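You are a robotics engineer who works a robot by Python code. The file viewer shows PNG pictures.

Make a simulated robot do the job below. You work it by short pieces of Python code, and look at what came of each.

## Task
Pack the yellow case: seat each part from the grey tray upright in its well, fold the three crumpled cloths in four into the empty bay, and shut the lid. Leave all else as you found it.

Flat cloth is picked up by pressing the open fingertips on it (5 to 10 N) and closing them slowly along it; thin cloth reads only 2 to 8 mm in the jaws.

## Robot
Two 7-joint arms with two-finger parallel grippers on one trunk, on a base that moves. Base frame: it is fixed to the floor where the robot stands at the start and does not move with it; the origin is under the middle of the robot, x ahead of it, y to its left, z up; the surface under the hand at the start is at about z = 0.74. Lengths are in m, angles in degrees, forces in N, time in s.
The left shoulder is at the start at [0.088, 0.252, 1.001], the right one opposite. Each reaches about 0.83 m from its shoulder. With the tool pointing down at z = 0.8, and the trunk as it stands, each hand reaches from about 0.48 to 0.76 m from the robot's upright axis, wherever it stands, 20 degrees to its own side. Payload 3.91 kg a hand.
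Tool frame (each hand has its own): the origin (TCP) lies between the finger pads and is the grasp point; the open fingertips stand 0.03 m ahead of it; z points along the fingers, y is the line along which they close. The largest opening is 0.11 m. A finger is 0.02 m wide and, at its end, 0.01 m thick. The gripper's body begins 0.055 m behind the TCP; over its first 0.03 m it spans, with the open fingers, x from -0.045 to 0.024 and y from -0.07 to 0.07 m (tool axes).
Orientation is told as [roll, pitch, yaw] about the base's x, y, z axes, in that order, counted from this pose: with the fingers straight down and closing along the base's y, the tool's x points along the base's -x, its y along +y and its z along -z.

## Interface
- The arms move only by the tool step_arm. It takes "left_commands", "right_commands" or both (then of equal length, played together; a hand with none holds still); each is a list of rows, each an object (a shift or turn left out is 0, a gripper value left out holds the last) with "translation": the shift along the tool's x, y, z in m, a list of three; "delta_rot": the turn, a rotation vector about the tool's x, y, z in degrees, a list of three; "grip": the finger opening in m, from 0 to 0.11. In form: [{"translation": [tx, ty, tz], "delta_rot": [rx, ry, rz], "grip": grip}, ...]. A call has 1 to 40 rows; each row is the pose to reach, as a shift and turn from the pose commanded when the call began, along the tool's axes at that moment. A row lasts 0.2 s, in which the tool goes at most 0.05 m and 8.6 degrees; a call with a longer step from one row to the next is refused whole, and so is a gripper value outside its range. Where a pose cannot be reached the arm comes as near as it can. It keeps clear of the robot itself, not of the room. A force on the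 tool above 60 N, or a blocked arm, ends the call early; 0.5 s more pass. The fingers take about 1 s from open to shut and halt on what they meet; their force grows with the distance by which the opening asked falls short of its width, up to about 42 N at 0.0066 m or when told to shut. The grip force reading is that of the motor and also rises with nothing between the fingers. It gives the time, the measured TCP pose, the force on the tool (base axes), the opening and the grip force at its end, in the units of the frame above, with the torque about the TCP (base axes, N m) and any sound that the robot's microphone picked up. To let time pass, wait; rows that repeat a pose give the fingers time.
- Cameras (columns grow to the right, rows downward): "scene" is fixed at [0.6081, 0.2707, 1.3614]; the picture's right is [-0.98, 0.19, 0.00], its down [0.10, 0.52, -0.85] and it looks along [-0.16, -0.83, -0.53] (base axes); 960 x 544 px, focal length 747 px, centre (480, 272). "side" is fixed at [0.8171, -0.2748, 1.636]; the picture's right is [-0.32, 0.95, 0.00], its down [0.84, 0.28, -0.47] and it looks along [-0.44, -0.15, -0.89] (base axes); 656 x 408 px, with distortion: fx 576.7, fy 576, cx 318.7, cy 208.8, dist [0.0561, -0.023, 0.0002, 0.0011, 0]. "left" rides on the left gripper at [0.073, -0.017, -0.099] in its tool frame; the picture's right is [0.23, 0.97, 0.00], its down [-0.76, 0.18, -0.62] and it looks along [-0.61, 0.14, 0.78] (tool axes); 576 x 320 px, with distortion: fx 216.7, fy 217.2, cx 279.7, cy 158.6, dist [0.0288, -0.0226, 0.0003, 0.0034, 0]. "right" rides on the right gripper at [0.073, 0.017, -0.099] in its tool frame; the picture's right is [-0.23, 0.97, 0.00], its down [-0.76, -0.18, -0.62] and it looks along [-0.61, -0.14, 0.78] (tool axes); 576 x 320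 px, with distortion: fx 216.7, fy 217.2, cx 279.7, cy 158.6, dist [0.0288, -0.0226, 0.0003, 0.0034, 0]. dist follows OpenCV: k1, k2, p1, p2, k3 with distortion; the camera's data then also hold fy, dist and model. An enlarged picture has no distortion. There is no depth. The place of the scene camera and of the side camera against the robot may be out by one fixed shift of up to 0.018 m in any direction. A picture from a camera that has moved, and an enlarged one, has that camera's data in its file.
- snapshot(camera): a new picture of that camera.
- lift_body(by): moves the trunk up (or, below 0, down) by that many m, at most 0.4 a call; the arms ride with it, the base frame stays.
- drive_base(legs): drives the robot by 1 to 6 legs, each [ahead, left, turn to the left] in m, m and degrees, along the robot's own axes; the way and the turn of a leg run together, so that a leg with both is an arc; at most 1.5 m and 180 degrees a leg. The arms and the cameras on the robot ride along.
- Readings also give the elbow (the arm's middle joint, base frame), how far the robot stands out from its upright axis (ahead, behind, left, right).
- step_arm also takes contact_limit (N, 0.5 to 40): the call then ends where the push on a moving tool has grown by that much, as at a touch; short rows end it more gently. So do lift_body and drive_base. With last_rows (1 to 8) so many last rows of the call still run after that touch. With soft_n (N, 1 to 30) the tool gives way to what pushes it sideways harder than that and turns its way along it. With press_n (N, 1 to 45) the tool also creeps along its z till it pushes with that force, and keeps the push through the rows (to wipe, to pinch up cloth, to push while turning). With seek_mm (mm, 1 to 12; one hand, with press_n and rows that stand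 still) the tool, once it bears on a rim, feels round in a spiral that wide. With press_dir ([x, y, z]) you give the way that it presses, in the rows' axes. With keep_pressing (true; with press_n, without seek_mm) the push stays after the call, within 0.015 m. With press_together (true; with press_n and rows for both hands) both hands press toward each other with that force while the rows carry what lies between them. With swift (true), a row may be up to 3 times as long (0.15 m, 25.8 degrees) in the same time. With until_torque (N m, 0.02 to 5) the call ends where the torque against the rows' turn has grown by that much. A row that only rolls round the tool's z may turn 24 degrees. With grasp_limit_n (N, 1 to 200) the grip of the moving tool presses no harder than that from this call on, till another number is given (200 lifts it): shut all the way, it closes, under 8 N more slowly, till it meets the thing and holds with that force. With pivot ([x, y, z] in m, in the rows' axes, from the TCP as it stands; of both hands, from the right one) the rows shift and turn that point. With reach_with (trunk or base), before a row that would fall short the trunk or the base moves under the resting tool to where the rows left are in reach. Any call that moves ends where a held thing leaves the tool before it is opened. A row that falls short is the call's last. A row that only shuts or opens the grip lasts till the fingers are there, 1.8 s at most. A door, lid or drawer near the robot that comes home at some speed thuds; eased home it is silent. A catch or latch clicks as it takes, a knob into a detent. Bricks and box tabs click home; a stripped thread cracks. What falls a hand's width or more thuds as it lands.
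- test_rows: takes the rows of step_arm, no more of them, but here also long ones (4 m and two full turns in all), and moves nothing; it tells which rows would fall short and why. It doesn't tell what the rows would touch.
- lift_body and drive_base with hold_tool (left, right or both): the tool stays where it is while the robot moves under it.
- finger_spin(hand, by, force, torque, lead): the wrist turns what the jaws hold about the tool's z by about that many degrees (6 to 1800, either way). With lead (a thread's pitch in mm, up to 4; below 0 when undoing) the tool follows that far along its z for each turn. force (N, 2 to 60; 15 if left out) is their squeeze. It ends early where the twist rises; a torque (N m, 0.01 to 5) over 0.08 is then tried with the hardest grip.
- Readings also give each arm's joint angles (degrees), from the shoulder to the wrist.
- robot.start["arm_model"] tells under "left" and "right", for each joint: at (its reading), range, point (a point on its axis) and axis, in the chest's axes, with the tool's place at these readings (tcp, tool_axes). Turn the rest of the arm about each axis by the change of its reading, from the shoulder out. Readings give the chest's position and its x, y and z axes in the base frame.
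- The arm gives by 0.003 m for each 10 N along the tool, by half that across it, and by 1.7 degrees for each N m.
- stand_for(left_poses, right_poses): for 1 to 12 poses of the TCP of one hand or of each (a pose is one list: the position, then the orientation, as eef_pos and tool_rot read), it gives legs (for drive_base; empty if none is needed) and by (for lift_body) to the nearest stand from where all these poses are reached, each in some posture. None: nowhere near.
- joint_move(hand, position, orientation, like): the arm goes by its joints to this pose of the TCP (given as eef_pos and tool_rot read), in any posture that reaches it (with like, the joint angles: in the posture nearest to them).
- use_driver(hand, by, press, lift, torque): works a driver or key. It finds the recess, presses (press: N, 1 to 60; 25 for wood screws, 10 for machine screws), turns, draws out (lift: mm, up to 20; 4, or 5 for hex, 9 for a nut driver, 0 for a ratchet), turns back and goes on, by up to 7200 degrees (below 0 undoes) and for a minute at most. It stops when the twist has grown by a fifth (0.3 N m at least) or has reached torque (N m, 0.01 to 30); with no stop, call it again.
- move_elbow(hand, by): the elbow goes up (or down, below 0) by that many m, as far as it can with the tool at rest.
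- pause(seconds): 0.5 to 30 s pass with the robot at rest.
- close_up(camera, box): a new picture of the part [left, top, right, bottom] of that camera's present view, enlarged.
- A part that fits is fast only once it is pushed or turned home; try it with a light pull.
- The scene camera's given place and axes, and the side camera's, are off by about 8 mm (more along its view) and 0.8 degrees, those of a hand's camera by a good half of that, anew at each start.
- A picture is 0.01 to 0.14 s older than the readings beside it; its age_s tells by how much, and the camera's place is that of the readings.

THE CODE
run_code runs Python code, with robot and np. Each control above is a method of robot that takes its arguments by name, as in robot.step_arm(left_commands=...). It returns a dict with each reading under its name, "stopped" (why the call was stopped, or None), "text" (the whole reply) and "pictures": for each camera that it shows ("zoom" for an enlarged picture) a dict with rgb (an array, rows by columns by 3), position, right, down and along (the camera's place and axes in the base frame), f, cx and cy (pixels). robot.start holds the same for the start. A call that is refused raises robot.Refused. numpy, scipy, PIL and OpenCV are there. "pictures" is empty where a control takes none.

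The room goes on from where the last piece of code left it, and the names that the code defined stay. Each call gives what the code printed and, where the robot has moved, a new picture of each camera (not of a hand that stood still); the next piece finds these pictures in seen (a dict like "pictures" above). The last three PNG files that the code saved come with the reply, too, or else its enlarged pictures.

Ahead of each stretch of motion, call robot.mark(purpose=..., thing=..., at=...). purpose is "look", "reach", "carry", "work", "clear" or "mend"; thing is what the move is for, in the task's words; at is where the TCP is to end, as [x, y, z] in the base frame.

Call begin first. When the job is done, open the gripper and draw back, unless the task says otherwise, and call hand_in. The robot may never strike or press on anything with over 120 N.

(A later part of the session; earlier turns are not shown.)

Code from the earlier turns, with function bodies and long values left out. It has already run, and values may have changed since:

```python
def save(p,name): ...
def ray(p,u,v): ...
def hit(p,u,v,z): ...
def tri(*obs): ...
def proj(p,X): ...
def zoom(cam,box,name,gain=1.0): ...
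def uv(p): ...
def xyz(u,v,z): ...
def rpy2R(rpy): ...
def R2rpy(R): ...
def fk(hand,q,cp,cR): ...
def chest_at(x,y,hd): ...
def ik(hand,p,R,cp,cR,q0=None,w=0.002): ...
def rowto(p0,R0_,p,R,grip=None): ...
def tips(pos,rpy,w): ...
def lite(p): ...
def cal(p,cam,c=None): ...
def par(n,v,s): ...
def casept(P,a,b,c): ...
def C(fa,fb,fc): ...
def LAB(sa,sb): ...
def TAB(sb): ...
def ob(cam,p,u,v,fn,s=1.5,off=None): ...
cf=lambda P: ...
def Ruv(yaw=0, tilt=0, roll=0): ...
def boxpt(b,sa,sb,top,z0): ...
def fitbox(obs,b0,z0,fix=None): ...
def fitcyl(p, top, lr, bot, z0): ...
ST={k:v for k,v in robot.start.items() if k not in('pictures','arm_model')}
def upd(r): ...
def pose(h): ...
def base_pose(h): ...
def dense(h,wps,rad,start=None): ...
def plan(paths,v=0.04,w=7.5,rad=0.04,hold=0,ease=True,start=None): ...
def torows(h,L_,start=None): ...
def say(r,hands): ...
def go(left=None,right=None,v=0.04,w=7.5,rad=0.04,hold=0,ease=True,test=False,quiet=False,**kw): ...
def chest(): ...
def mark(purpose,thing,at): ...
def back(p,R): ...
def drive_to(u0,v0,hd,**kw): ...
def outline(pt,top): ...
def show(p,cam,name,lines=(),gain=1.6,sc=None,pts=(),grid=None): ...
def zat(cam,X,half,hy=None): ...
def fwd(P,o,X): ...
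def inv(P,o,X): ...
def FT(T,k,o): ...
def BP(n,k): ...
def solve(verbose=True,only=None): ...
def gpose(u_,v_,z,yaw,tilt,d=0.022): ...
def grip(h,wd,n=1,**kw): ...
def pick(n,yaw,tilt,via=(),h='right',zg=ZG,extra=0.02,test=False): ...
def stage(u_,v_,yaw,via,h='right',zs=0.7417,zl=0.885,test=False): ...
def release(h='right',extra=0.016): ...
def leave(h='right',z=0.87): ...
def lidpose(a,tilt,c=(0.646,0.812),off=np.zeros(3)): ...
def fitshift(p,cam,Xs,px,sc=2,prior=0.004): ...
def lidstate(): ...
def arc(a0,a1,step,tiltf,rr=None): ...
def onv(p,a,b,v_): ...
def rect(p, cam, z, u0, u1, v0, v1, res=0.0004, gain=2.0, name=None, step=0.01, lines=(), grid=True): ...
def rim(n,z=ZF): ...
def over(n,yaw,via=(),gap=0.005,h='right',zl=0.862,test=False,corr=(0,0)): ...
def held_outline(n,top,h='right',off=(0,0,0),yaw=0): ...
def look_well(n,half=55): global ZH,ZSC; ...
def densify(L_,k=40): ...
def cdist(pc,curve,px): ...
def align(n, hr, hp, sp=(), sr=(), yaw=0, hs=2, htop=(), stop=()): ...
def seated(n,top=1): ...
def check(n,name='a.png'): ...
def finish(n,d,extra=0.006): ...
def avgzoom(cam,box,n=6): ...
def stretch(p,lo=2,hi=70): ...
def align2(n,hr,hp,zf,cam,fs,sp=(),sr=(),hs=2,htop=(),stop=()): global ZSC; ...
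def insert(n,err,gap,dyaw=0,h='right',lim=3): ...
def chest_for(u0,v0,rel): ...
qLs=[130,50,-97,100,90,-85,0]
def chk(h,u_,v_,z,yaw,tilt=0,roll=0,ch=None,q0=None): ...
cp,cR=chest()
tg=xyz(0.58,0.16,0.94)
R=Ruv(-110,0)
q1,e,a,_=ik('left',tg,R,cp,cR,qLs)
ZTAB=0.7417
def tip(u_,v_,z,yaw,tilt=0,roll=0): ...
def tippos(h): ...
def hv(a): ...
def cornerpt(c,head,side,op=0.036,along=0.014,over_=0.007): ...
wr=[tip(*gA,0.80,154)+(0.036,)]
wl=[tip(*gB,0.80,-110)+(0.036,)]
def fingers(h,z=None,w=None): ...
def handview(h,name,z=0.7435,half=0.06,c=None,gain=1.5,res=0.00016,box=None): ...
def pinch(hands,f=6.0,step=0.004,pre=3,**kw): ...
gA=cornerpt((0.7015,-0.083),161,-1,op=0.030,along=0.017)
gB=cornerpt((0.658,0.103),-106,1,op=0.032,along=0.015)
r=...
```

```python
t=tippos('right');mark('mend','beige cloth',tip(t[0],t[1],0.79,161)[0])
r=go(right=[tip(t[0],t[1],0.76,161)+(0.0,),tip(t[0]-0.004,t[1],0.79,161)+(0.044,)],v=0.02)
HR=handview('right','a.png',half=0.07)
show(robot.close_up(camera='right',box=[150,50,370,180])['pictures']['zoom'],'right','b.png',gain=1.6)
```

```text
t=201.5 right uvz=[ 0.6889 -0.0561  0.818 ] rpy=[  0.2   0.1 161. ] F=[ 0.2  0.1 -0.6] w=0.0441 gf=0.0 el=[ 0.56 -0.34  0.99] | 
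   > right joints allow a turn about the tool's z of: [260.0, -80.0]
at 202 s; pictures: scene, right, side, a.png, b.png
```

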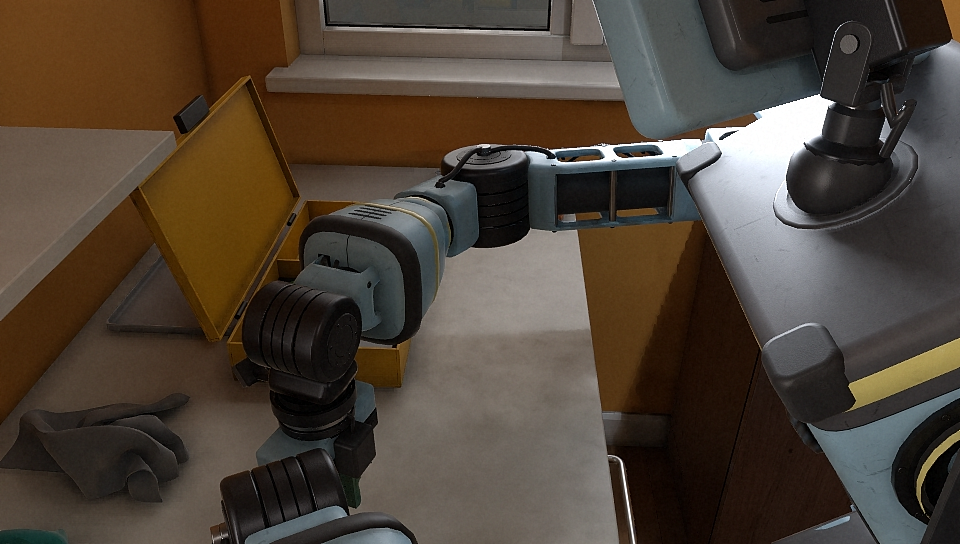

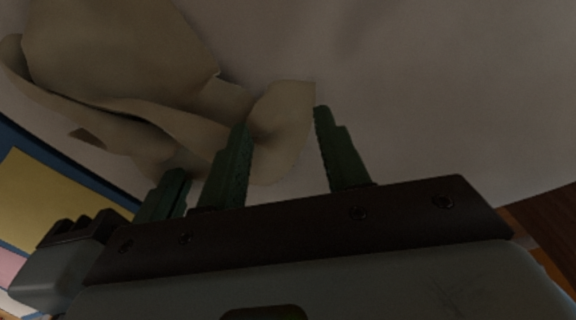

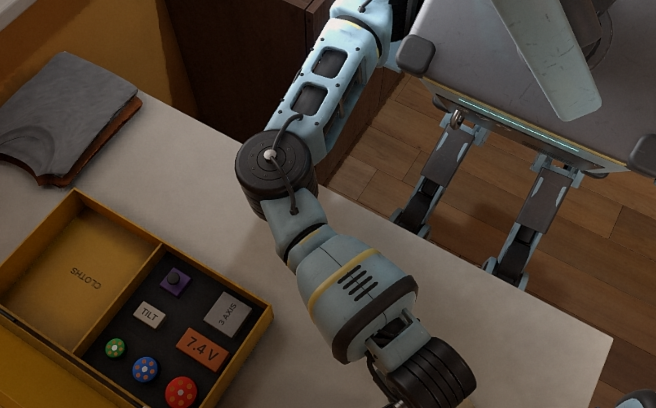

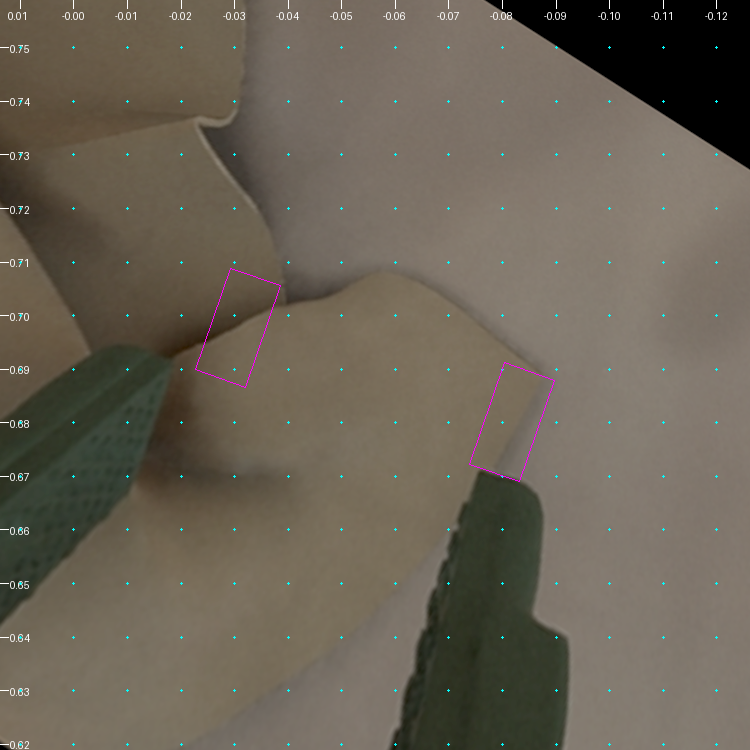

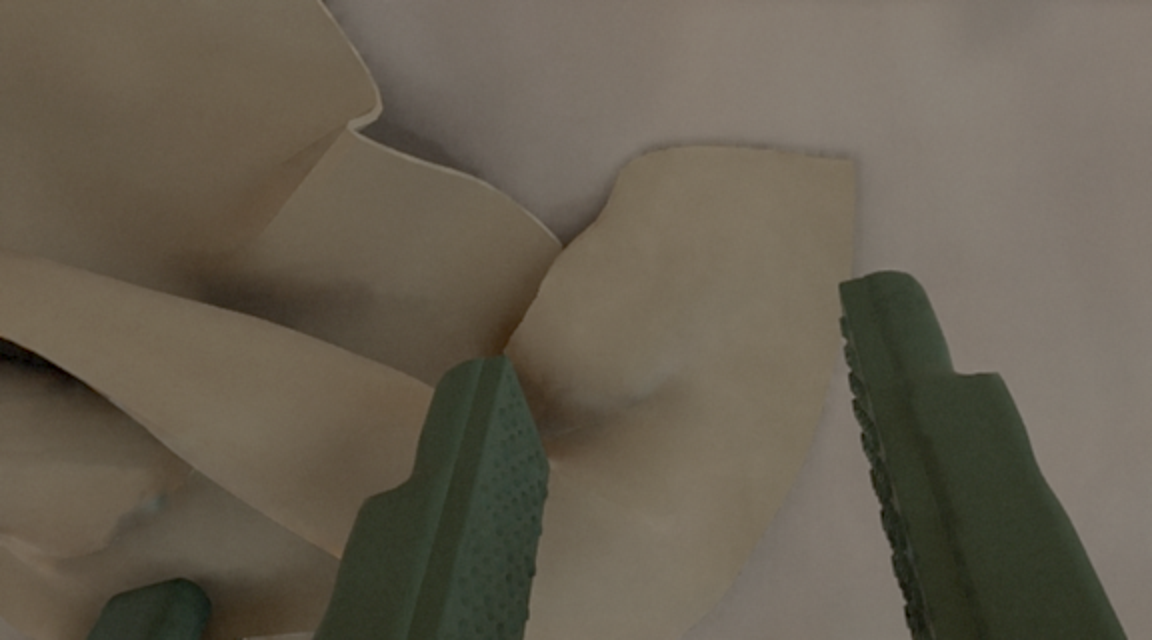

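```python
def diagpt(c,head,op=0.04,inset=0.014): return np.array(c)+hv(head)*(inset+op/2)
gA=diagpt((0.688,-0.089),112);print(gA)
mark('mend','beige cloth',tip(*gA,ZTAB,202)[0])
r=go(right=[tip(*gA,0.775,202)+(0.040,),tip(*gA,0.7495,202)],v=0.014,rad=0.008)
def press(hands,f=7.0,n=3):
    r=upd(robot.step_arm(**{h+'_commands':[{'translation':[0,0,0]}]*n for h in hands},press_n=f));say(r,hands)
    for h in hands:
        p,R=pose(h);M=R.T@np.array(ST[h+'_moment']);F=R.T@np.array(ST[h+'_force']);print(h,'tip z',tippos(h)[2],'F tool',F.round(1),'bears at y',round((M[0]+0.03*F[1])/F[2],4))
if not r['stopped']: press(['right'],7)
```

```text
[ 0.6753 -0.0575]
t=203.6 right uvz=[ 0.6756 -0.058   0.7789] rpy=[  -0.3   -0.1 -157.9] F=[-0.   0.2 -0.3] w=0.0399 gf=0.0 el=[ 0.56 -0.35  0.97] | 
   > right joints allow a turn about the tool's z of: [300.0, -40.0]
t=204.4 right uvz=[ 0.676  -0.0578  0.7776] rpy=[   0.     0.2 -158. ] F=[-0.2 -0.6  9.1] w=0.0399 gf=0.1 el=[ 0.56 -0.34  0.97] | 
   > right joints allow a turn about the tool's z of: [310.0, -40.0]
right tip z 0.7476001827702663 F tool [-0.3  0.4 -9.1] bears at y 0.0267
at 204 s; pictures: scene, right, side
```

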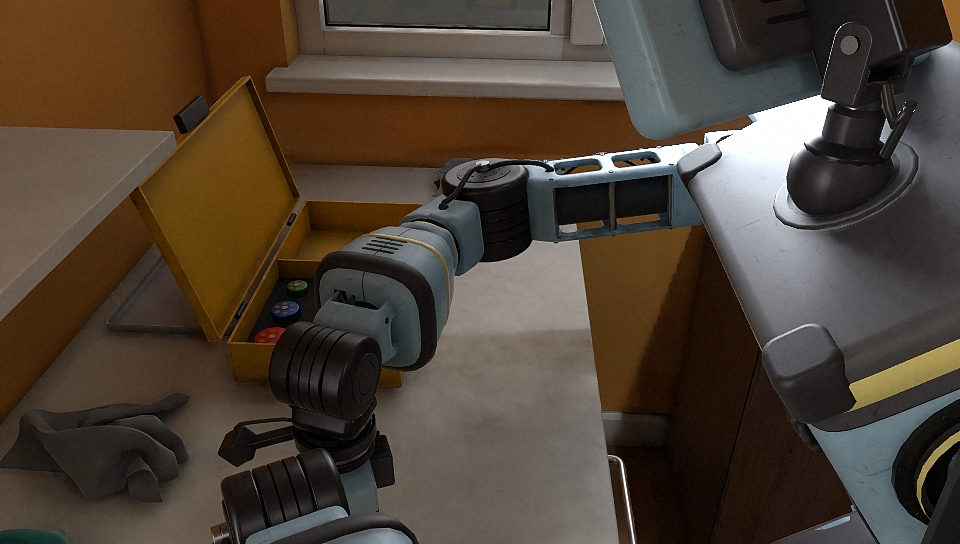

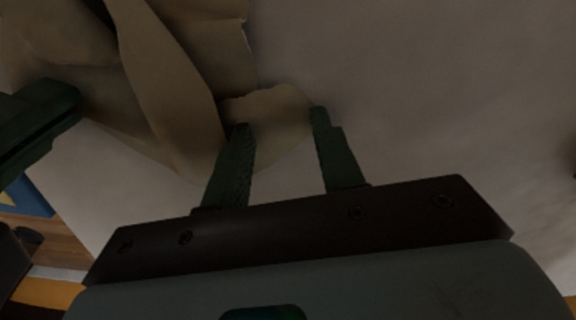

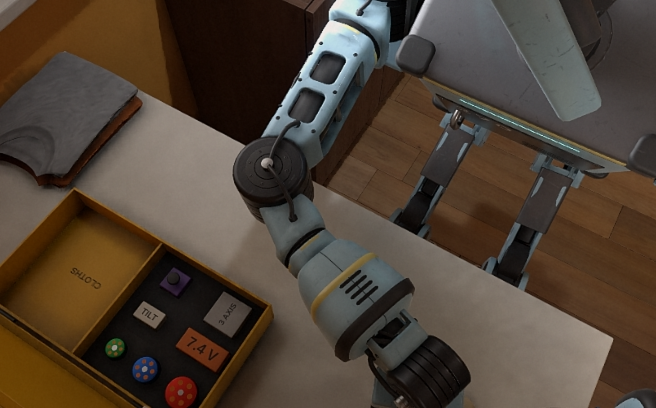

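```python
def bears(h):
    p,R=pose(h);M=R.T@np.array(ST[h+'_moment']);F=R.T@np.array(ST[h+'_force']);return (M[0]+0.03*F[1])/F[2],F[2]
def level(h,deg,f=7):
    row={'translation':[0,0,0],'delta_rot':[float(deg),0,0]}
    r=upd(robot.step_arm(**{h+'_commands':[row]*3},press_n=f,pivot=[0,0,0.03]));say(r,[h]);print('tip',tippos(h),'bears',bears(h))
level('right',-1.5)
show(robot.close_up(camera='right',box=[200,70,370,165])['pictures']['zoom'],'right','a.png',gain=1.6)
```

```text
t=205.2 right uvz=[ 0.6757 -0.057   0.7773] rpy=[   1.6    0.1 -158.1] F=[-0.7 -0.3  6.5] w=0.0399 gf=0.0 el=[ 0.56 -0.34  0.97] | 
   > right joints allow a turn about the tool's z of: [310.0, -40.0]
tip [ 0.676  -0.0578  0.7473] bears (np.float64(0.015152589110844439), np.float64(-6.499057943953228))
at 205 s; pictures: scene, side, a.png
```

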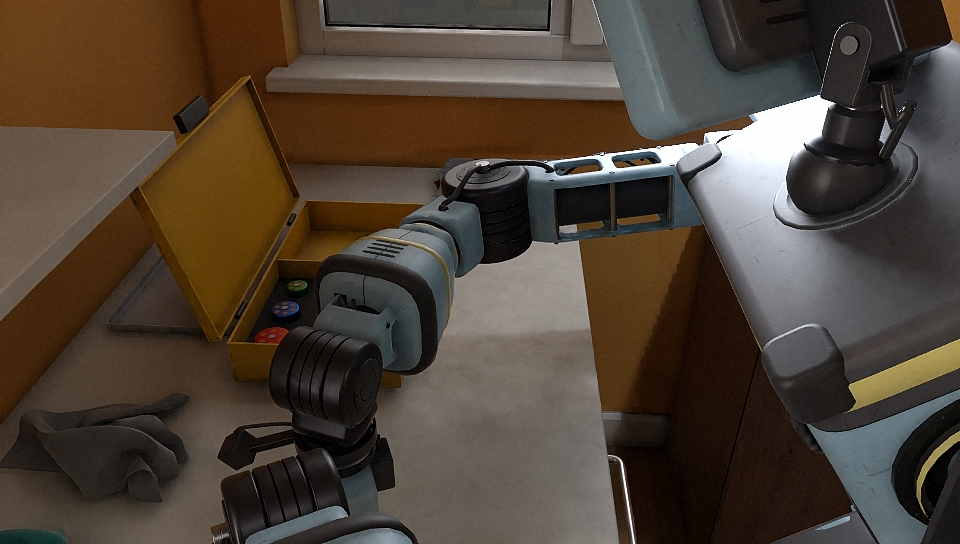

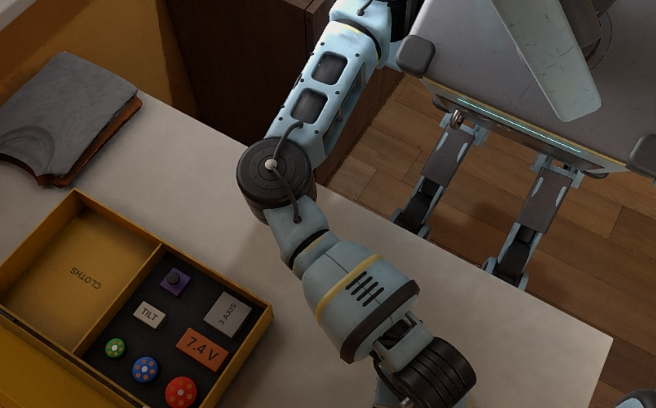

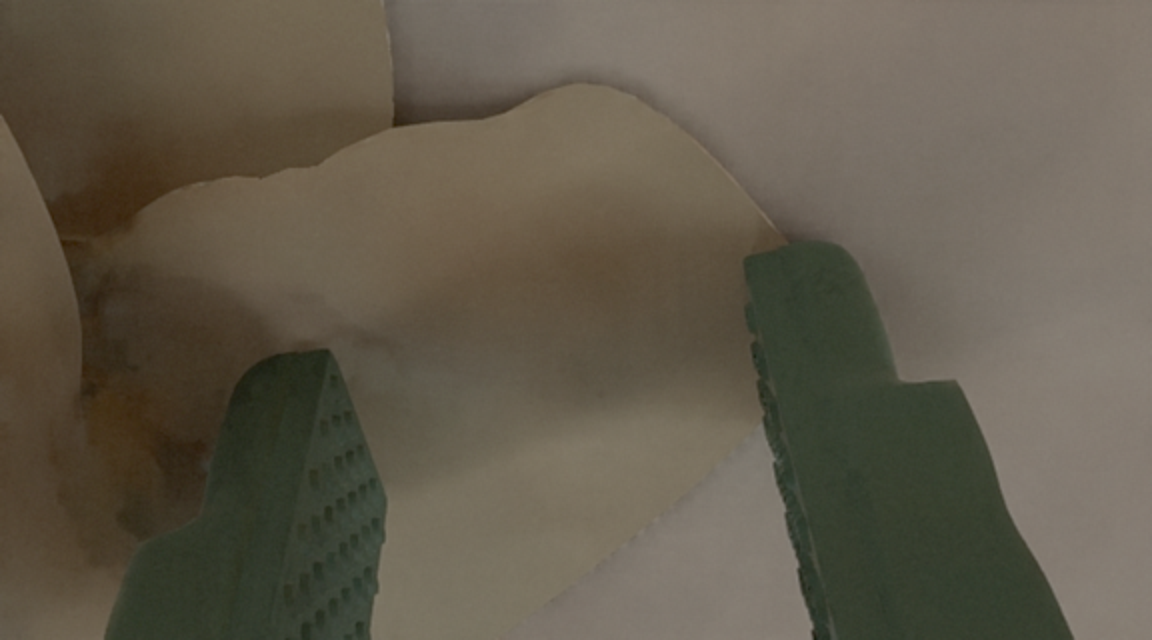

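```python
def pinch(hands,f=7.0,step=0.005,pre=2,roll={}):
    w0={h:ST[h+'_gripper_width'] for h in hands};n=int(np.ceil((max(w0.values())-0.010)/step));cm={}
    for h in hands:
        b={'translation':[0,0,0],'delta_rot':[float(roll.get(h,0)),0,0]}
        cm[h+'_commands']=[dict(b)]*pre+[dict(b,grip=float(w0[h]+(0.012-w0[h])*k/n)) for k in range(1,n+1)]+[dict(b,grip=0.0)]*2
    r=upd(robot.step_arm(**cm,press_n=f,grasp_limit_n=200));say(r,hands);return r
r=pinch(['right'],roll={'right':-0.5})
show(robot.close_up(camera='right',box=[200,70,370,165])['pictures']['zoom'],'right','a.png',gain=1.6)
print(ST['left_gripper_width'],ST['left_grip_force'])
```

```text
t=213.4 right uvz=[ 0.6758 -0.0573  0.7774] rpy=[   1.7    0.  -158.2] F=[1.  0.4 7.1] w=0.0027 gf=8.7 el=[ 0.56 -0.34  0.97] | 
   > right joints allow a turn about the tool's z of: [310.0, -40.0]
0.0027 7.2
at 213 s; pictures: scene, right, side, a.png
```

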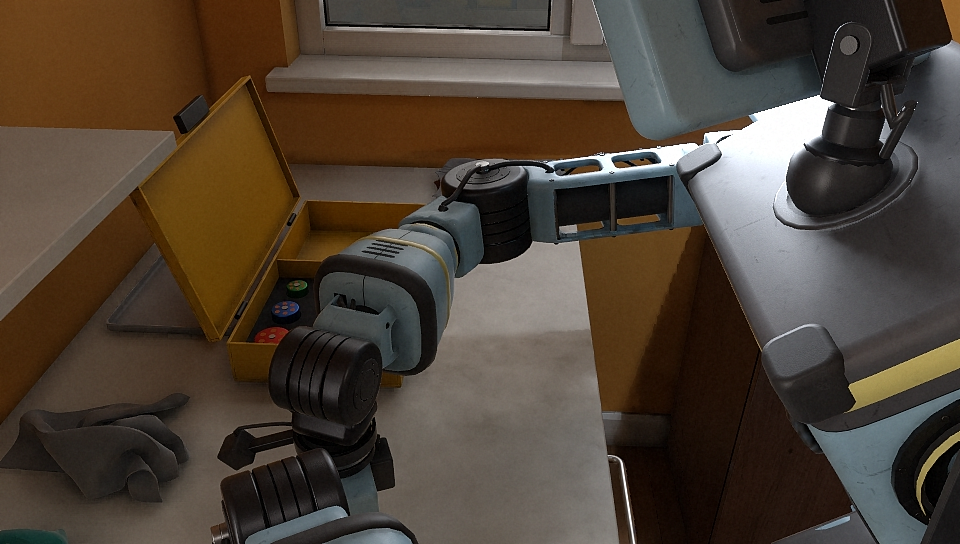

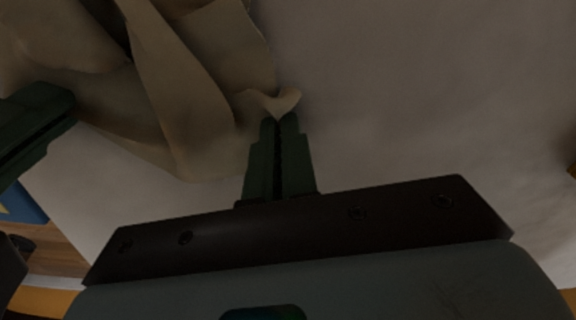

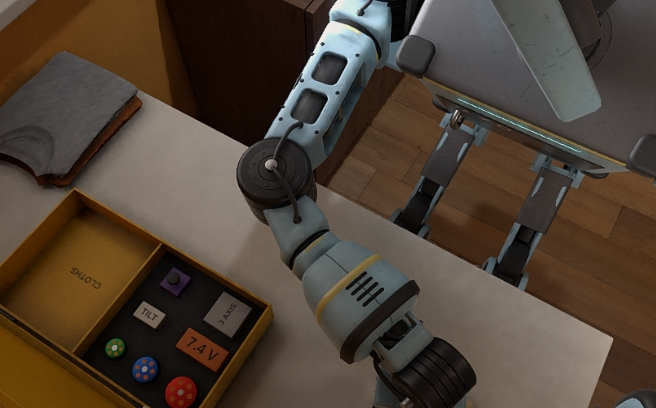

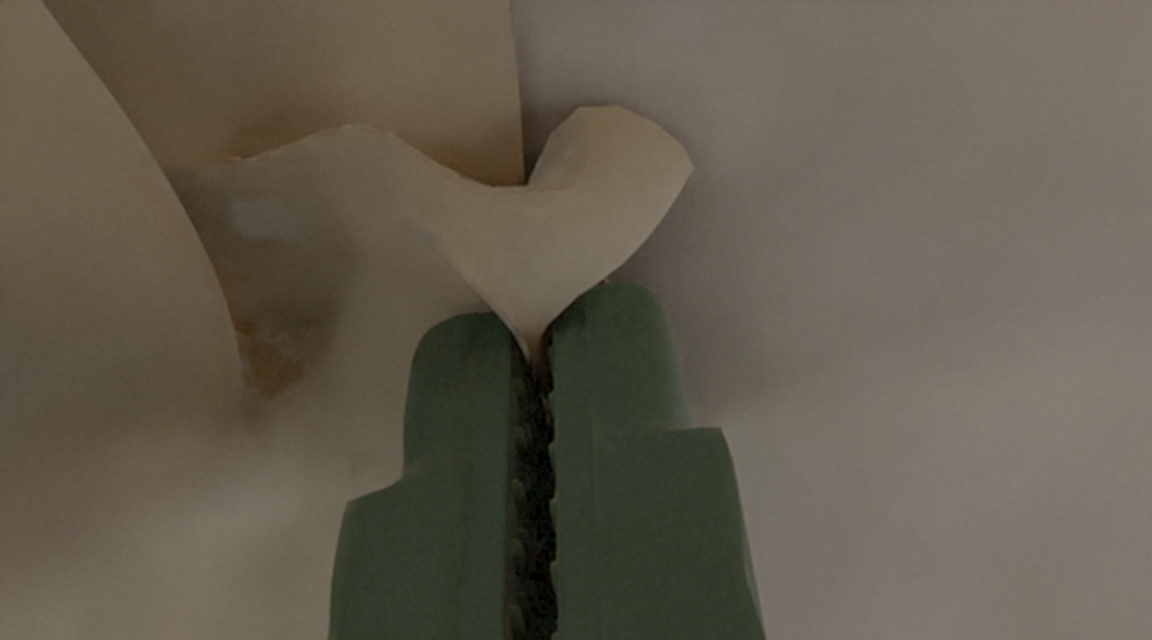

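```python
tl=tippos('left');tr=tippos('right')
wl=[tip(tl[0],tl[1],0.80,-104),tip(0.66,0.04,0.92,-96),tip(0.64,-0.02,1.02,-90)]
wr=[tip(tr[0],tr[1],0.805,195),tip(0.66,-0.115,0.927,160),tip(0.64,-0.19,1.027,138)]
r=go(left=wl,right=wr,test=True)
def hands_zoom(box=(130,0,430,170),gain=1.6):
    out={}
    for h,nm in(('right','a.png'),('left','b.png')):
        out[h]=robot.close_up(camera=h,box=list(box))['pictures']['zoom'];show(out[h],h,nm,gain=gain)
    return out
if 'every row' in r['text']:
    mark('work','beige cloth',wr[-1][0])
    r=go(left=wl,right=wr,v=0.028,rad=0.05)
    HZ_=hands_zoom();ZSC=zoom('scene',[200,220,560,544],'c.png',1.5)
```

```text
11 rows: every row is in reach
t=216.4 left uvz=[ 0.6424 -0.0203  1.049 ] rpy=[ -0.3   0.1 -90. ] F=[ 0.1  0.  -0.2] w=0.0027 gf=6.6 el=[0.52 0.24 1.14] | right uvz=[ 0.6405 -0.1882  1.0567] rpy=[  0.3   0.4 138.4] F=[ 0.1  0.1 -0.7] w=0.0027 gf=8.2 el=[ 0.52 -0.45  1.15] | 
   > left joints allow a turn about the tool's z of: [150.0, -200.0] / right joints allow a turn about the tool's z of: [250.0, -100.0]
at 218 s; pictures: scene, right, left, side, a.png, b.png, c.png
```

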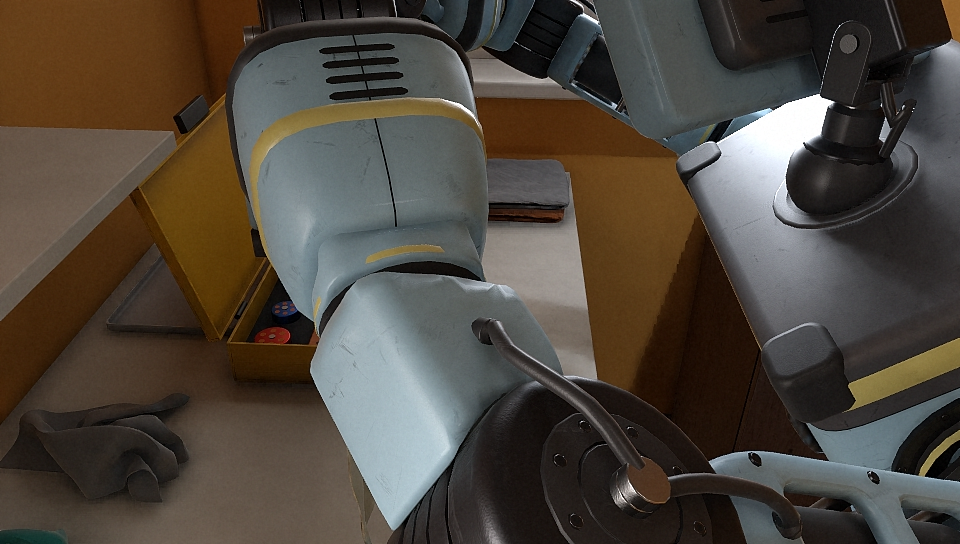

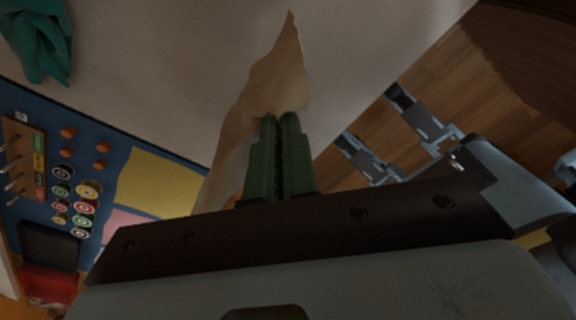

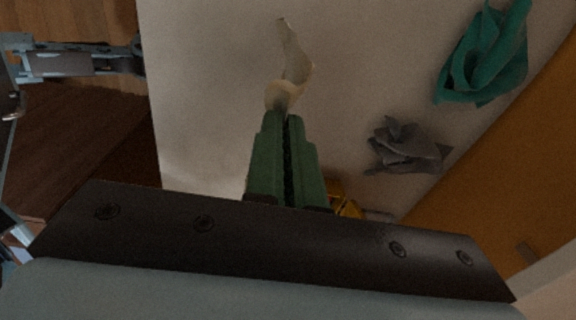

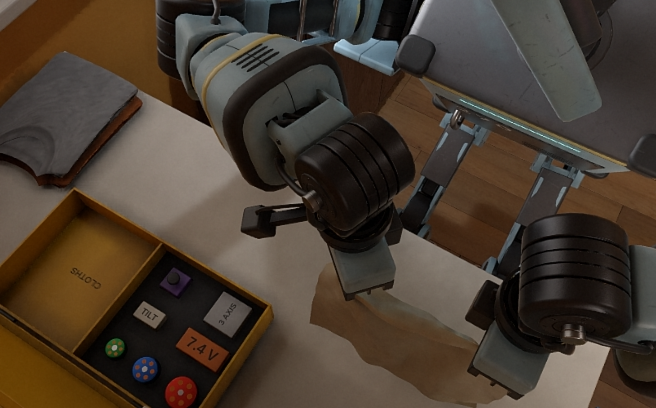

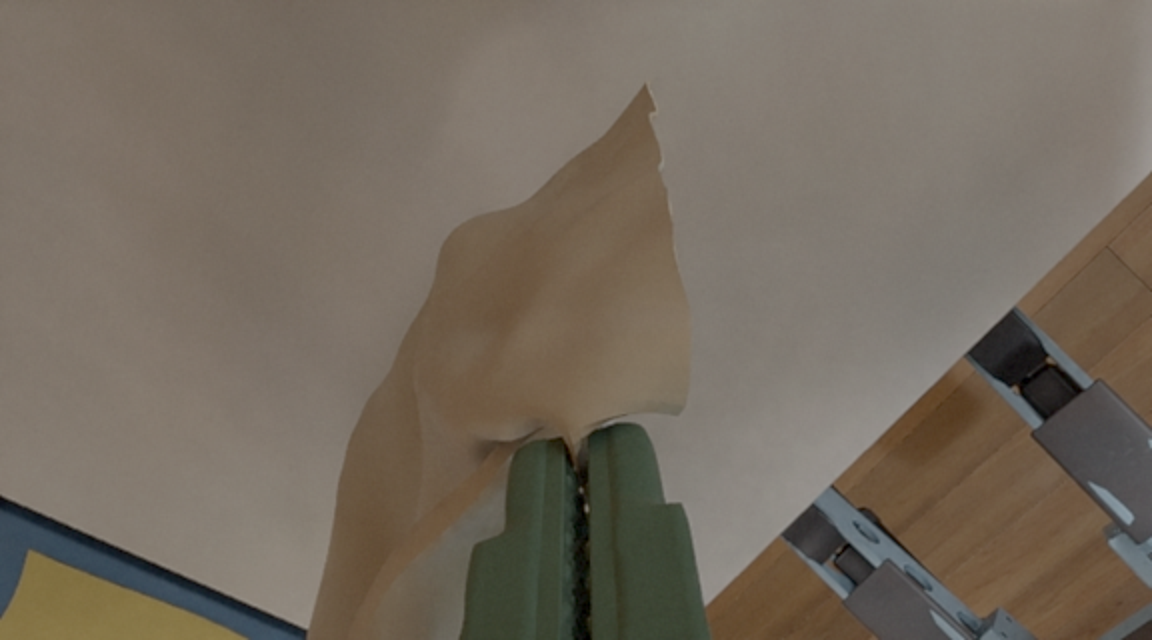

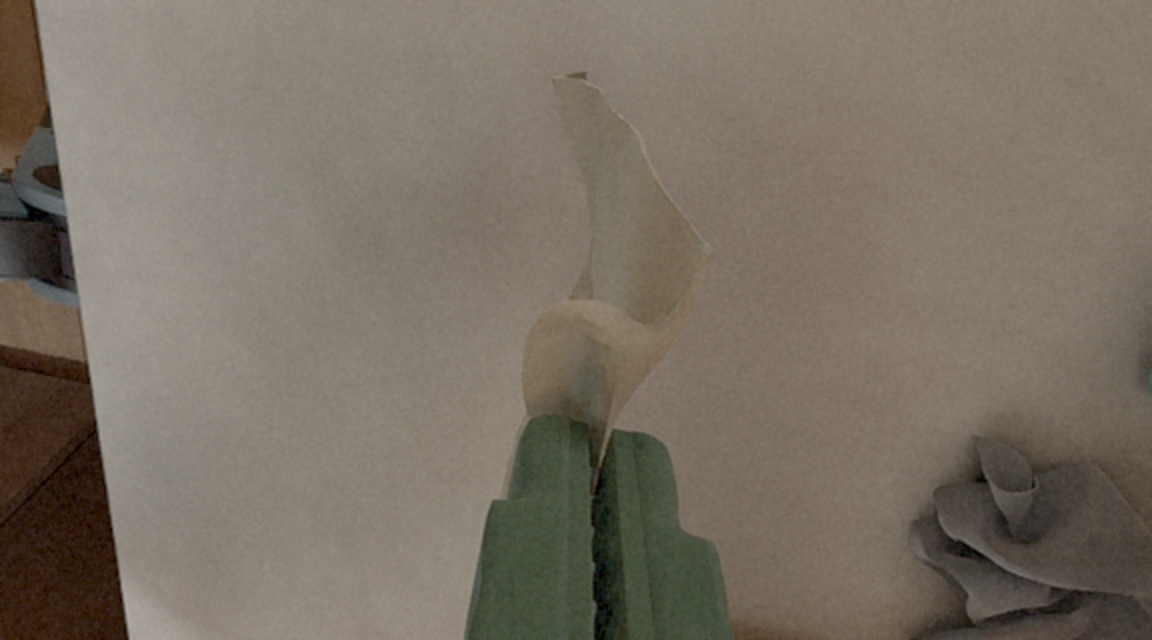

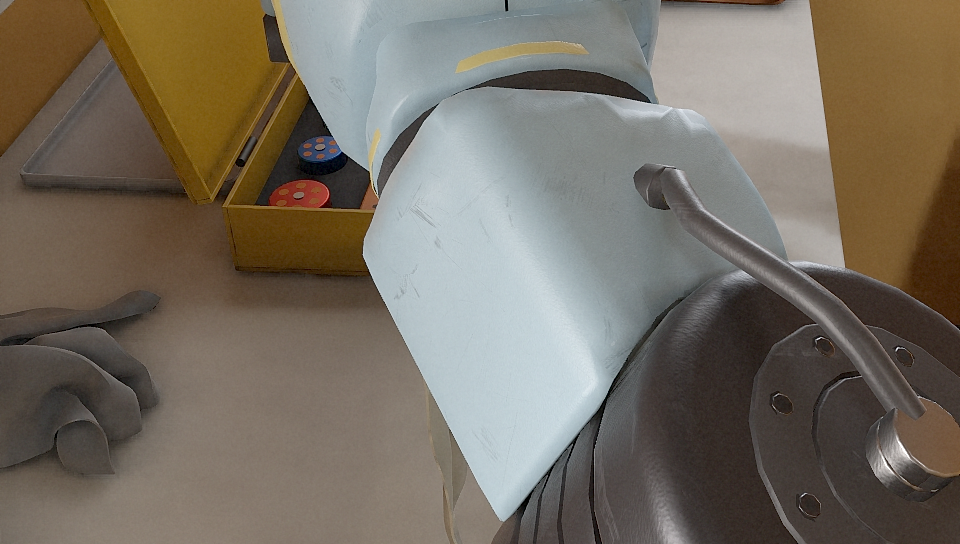

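```python
ZD_=robot.close_up(camera='side',box=[290,250,540,408])['pictures']['zoom'];show(ZD_,'side','a.png',gain=1.8)
ZT2=robot.close_up(camera='left',box=[420,0,576,115])['pictures']['zoom'];show(ZT2,'left','b.png',gain=1.8)
ZG2=robot.close_up(camera='left',box=[350,108,470,182])['pictures']['zoom'];show(ZG2,'left','c.png',gain=1.8)
Dn=cal(seen['side'],'side')
X,e=tri((cal(HZ_['right'],'right'),323,41.5),(Dn,310,322));print('C',uv(X),e)
```

```text
C [ 0.6475 -0.2362  0.7929] [0.0044, 0.0044]
at 219 s; pictures: a.png, b.png, c.png
```

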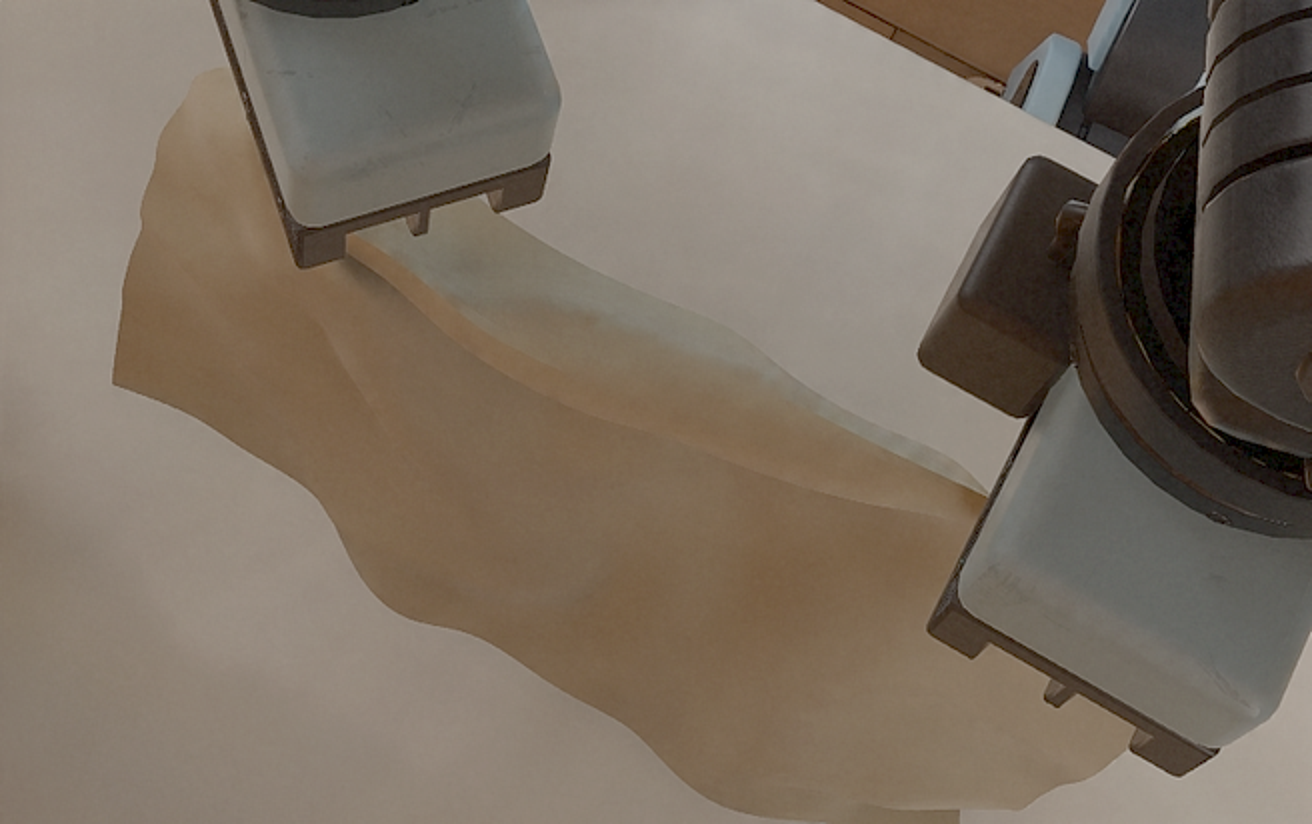

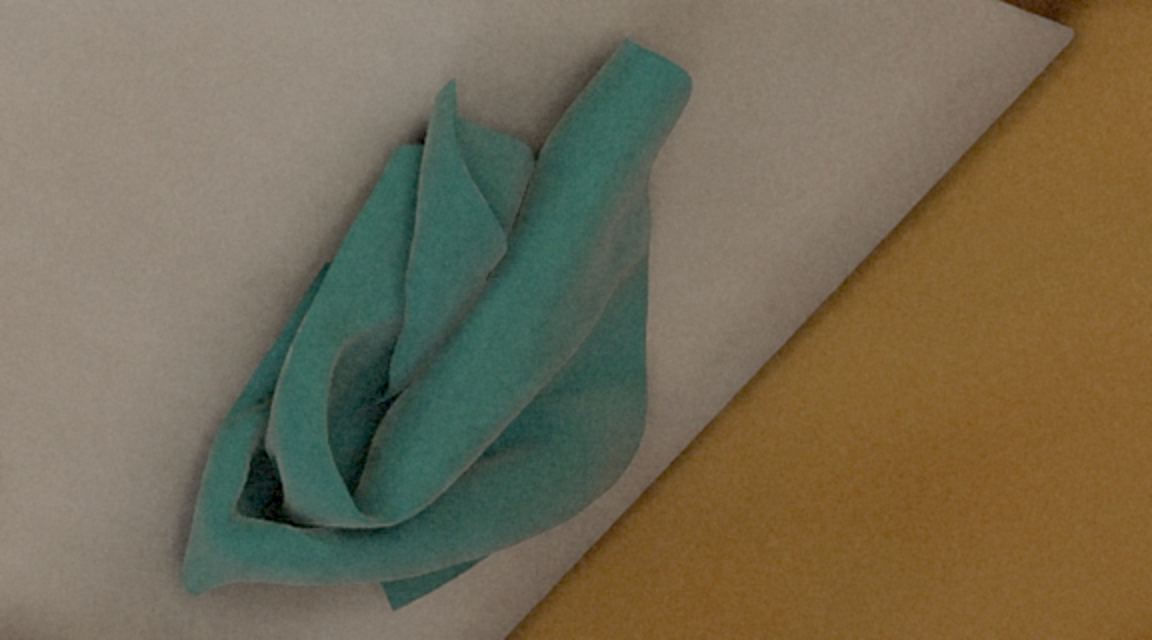

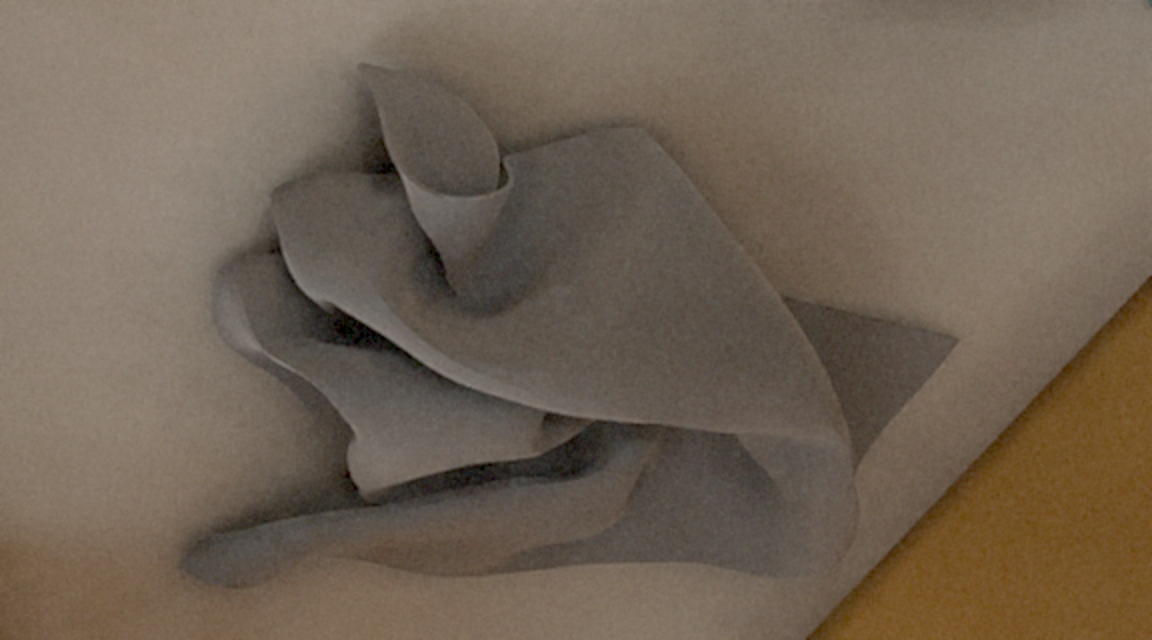

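```python
r=go(left=[tip(0.64,0.005,1.02,-90)],right=[tip(0.64,-0.215,1.027,138)],v=0.004,ease=False,contact_limit=1.5)
print('span',tippos('left')[1]-tippos('right')[1])
ZD_=robot.close_up(camera='side',box=[270,230,540,408])['pictures']['zoom'];HZ_=hands_zoom();show(ZD_,'side','c.png',gain=1.8)
```

```text
t=220.3 STOPPED: stopped in row 4 (left hand): the force on the tool changed by as much as was asked; the commanded pose now lies on the row's line, as far along as the tool got | left uvz=[ 0.6413 -0.0131  1.0498] rpy=[ -0.3   0.  -90.2] F=[-0.1 -1.   0. ] w=0.0027 gf=6.8 el=[0.52 0.25 1.14] | right uvz=[ 0.6406 -0.1966  1.0561] rpy=[ -0.1   0.  138. ] F=[-0.   1.  -0.5] w=0.0027 gf=8.7 el=[ 0.52 -0.46  1.15] | 
   > left joints allow a turn about the tool's z of: [150.0, -200.0] / right joints allow a turn about the tool's z of: [250.0, -100.0] / stopped in row 4 (left hand): the force on the tool changed by as much as was asked; the commanded pose now lies on the row's line, as far along as the tool got
span 0.18347574307336523
at 221 s; pictures: scene, right, left, side, a.png, b.png, c.png
```

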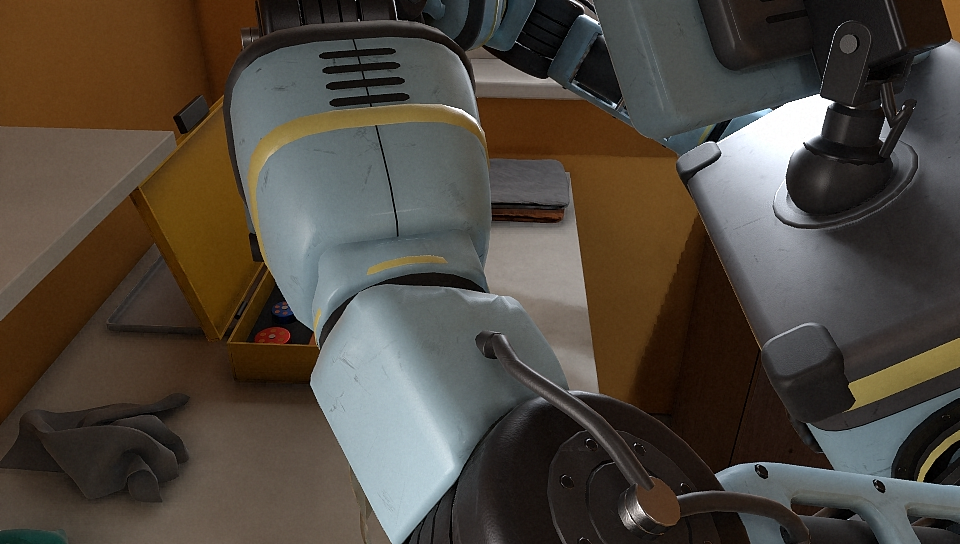

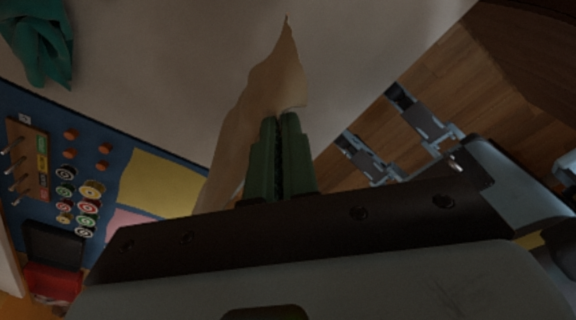

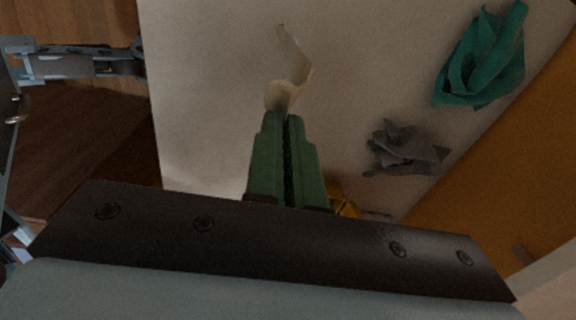

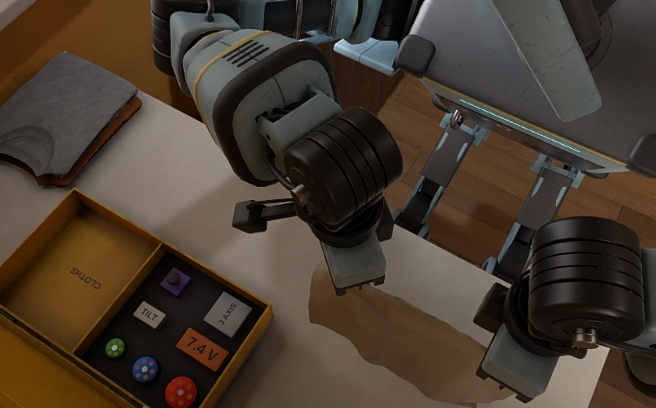

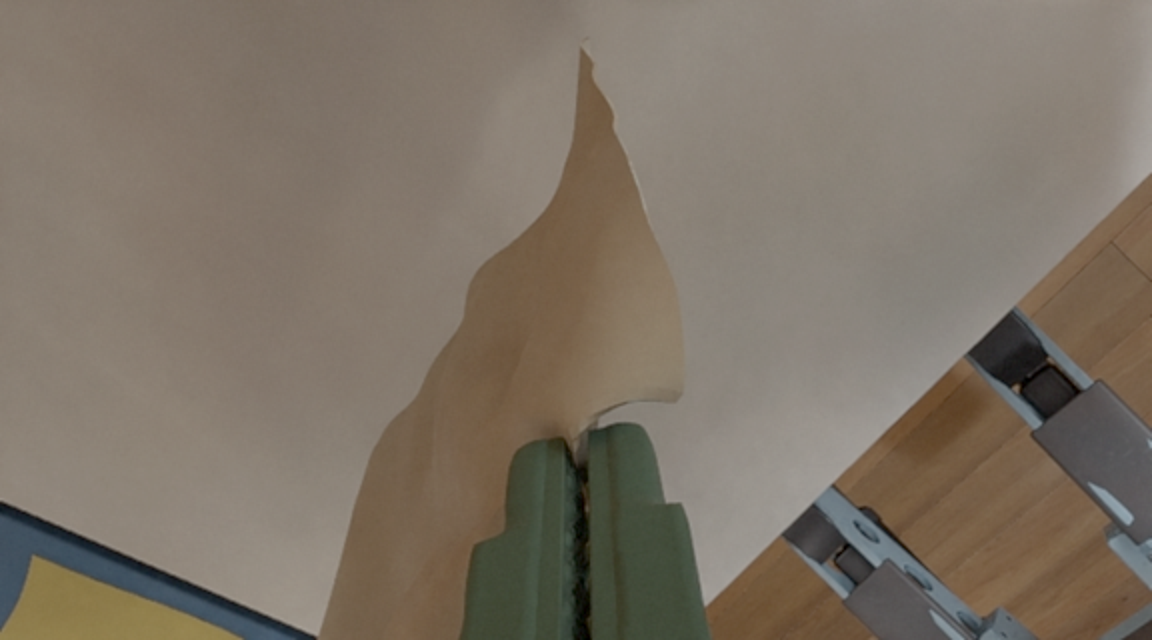

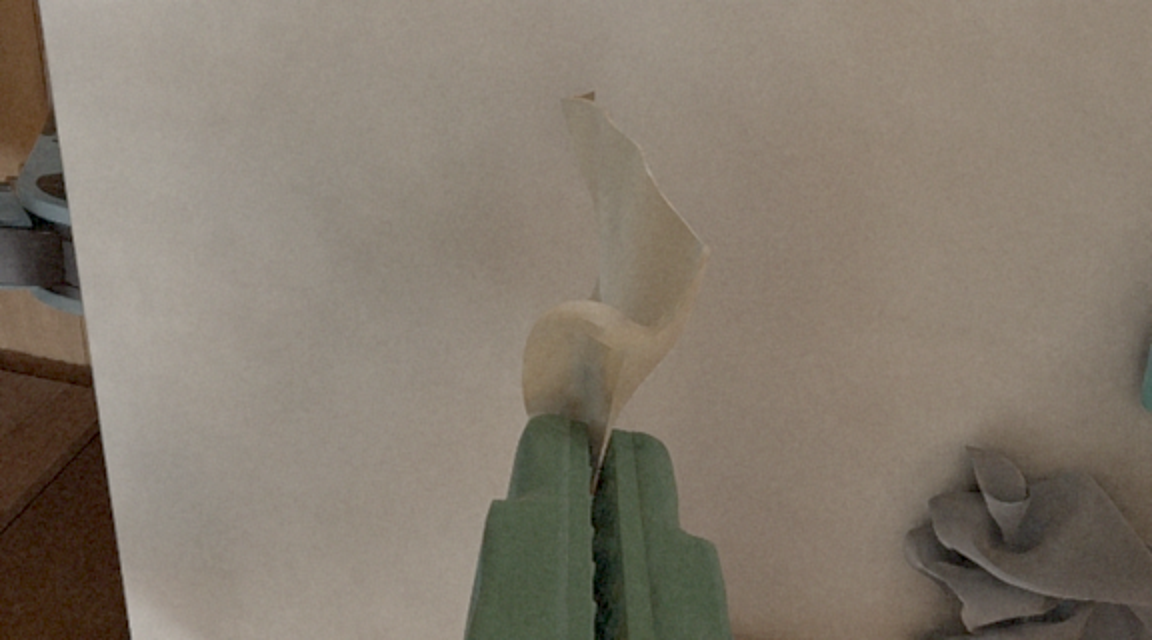

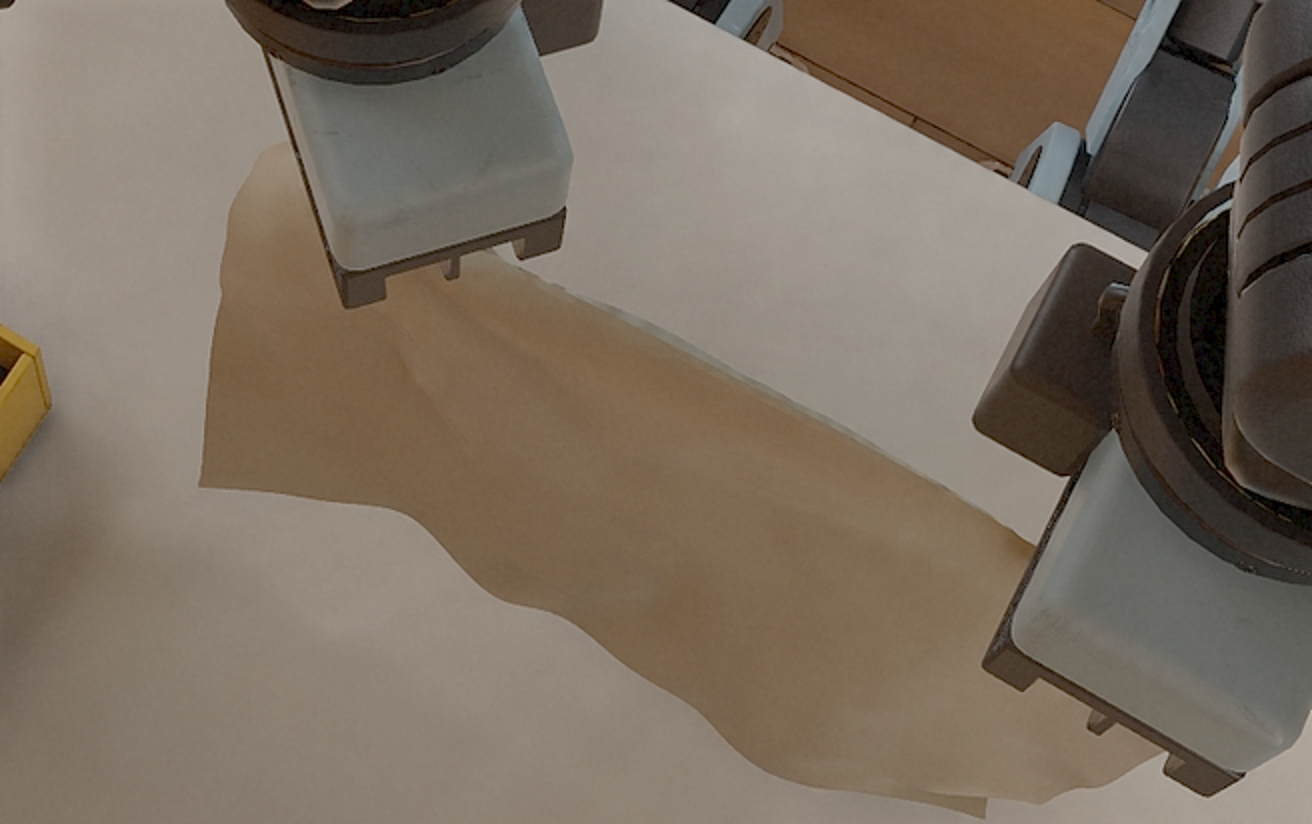

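```python
DZ={'left':-0.004,'right':0.004}
def pair(path,vc,span,yl=-90,yr=138,tl=0,tr=0,du=0):
    return dict(left=[tip(a+du/2,vc+span/2,z+DZ['left'],yl,tl) for a,z in path],right=[tip(a-du/2,vc-span/2,z+DZ['right'],yr,tr) for a,z in path])
w=pair([(0.555,0.995),(0.565,0.975),(0.68,0.885),(0.78,0.795)],-0.10,0.180)
r=go(**w,test=True,rad=0.02)
if 'every row' in r['text']:
    mark('work','beige cloth',w['right'][-1][0])
    r=go(**w,v=[0.02,0.014,0.018,0.018],rad=0.015)
    ZD_=robot.close_up(camera='side',box=[290,230,560,408])['pictures']['zoom'];HZ_=hands_zoom((60,0,516,250));show(ZD_,'side','c.png',gain=1.8)
```

```text
11 rows: every row is in reach
t=227.5 left uvz=[ 0.78   -0.0096  0.8209] rpy=[  0.    0.  -89.6] F=[ 0.5 -0.4  0.3] w=0.0027 gf=7.3 el=[0.56 0.2  1.02] | right uvz=[ 0.7799 -0.1895  0.8297] rpy=[  0.2  -0.1 138. ] F=[-0.1  0.6 -0.6] w=0.0027 gf=8.8 el=[ 0.56 -0.41  1.03] | 
   > left joints allow a turn about the tool's z of: [130.0, -210.0] / right joints allow a turn about the tool's z of: [260.0, -80.0]
at 228 s; pictures: scene, right, left, side, a.png, b.png, c.png
```

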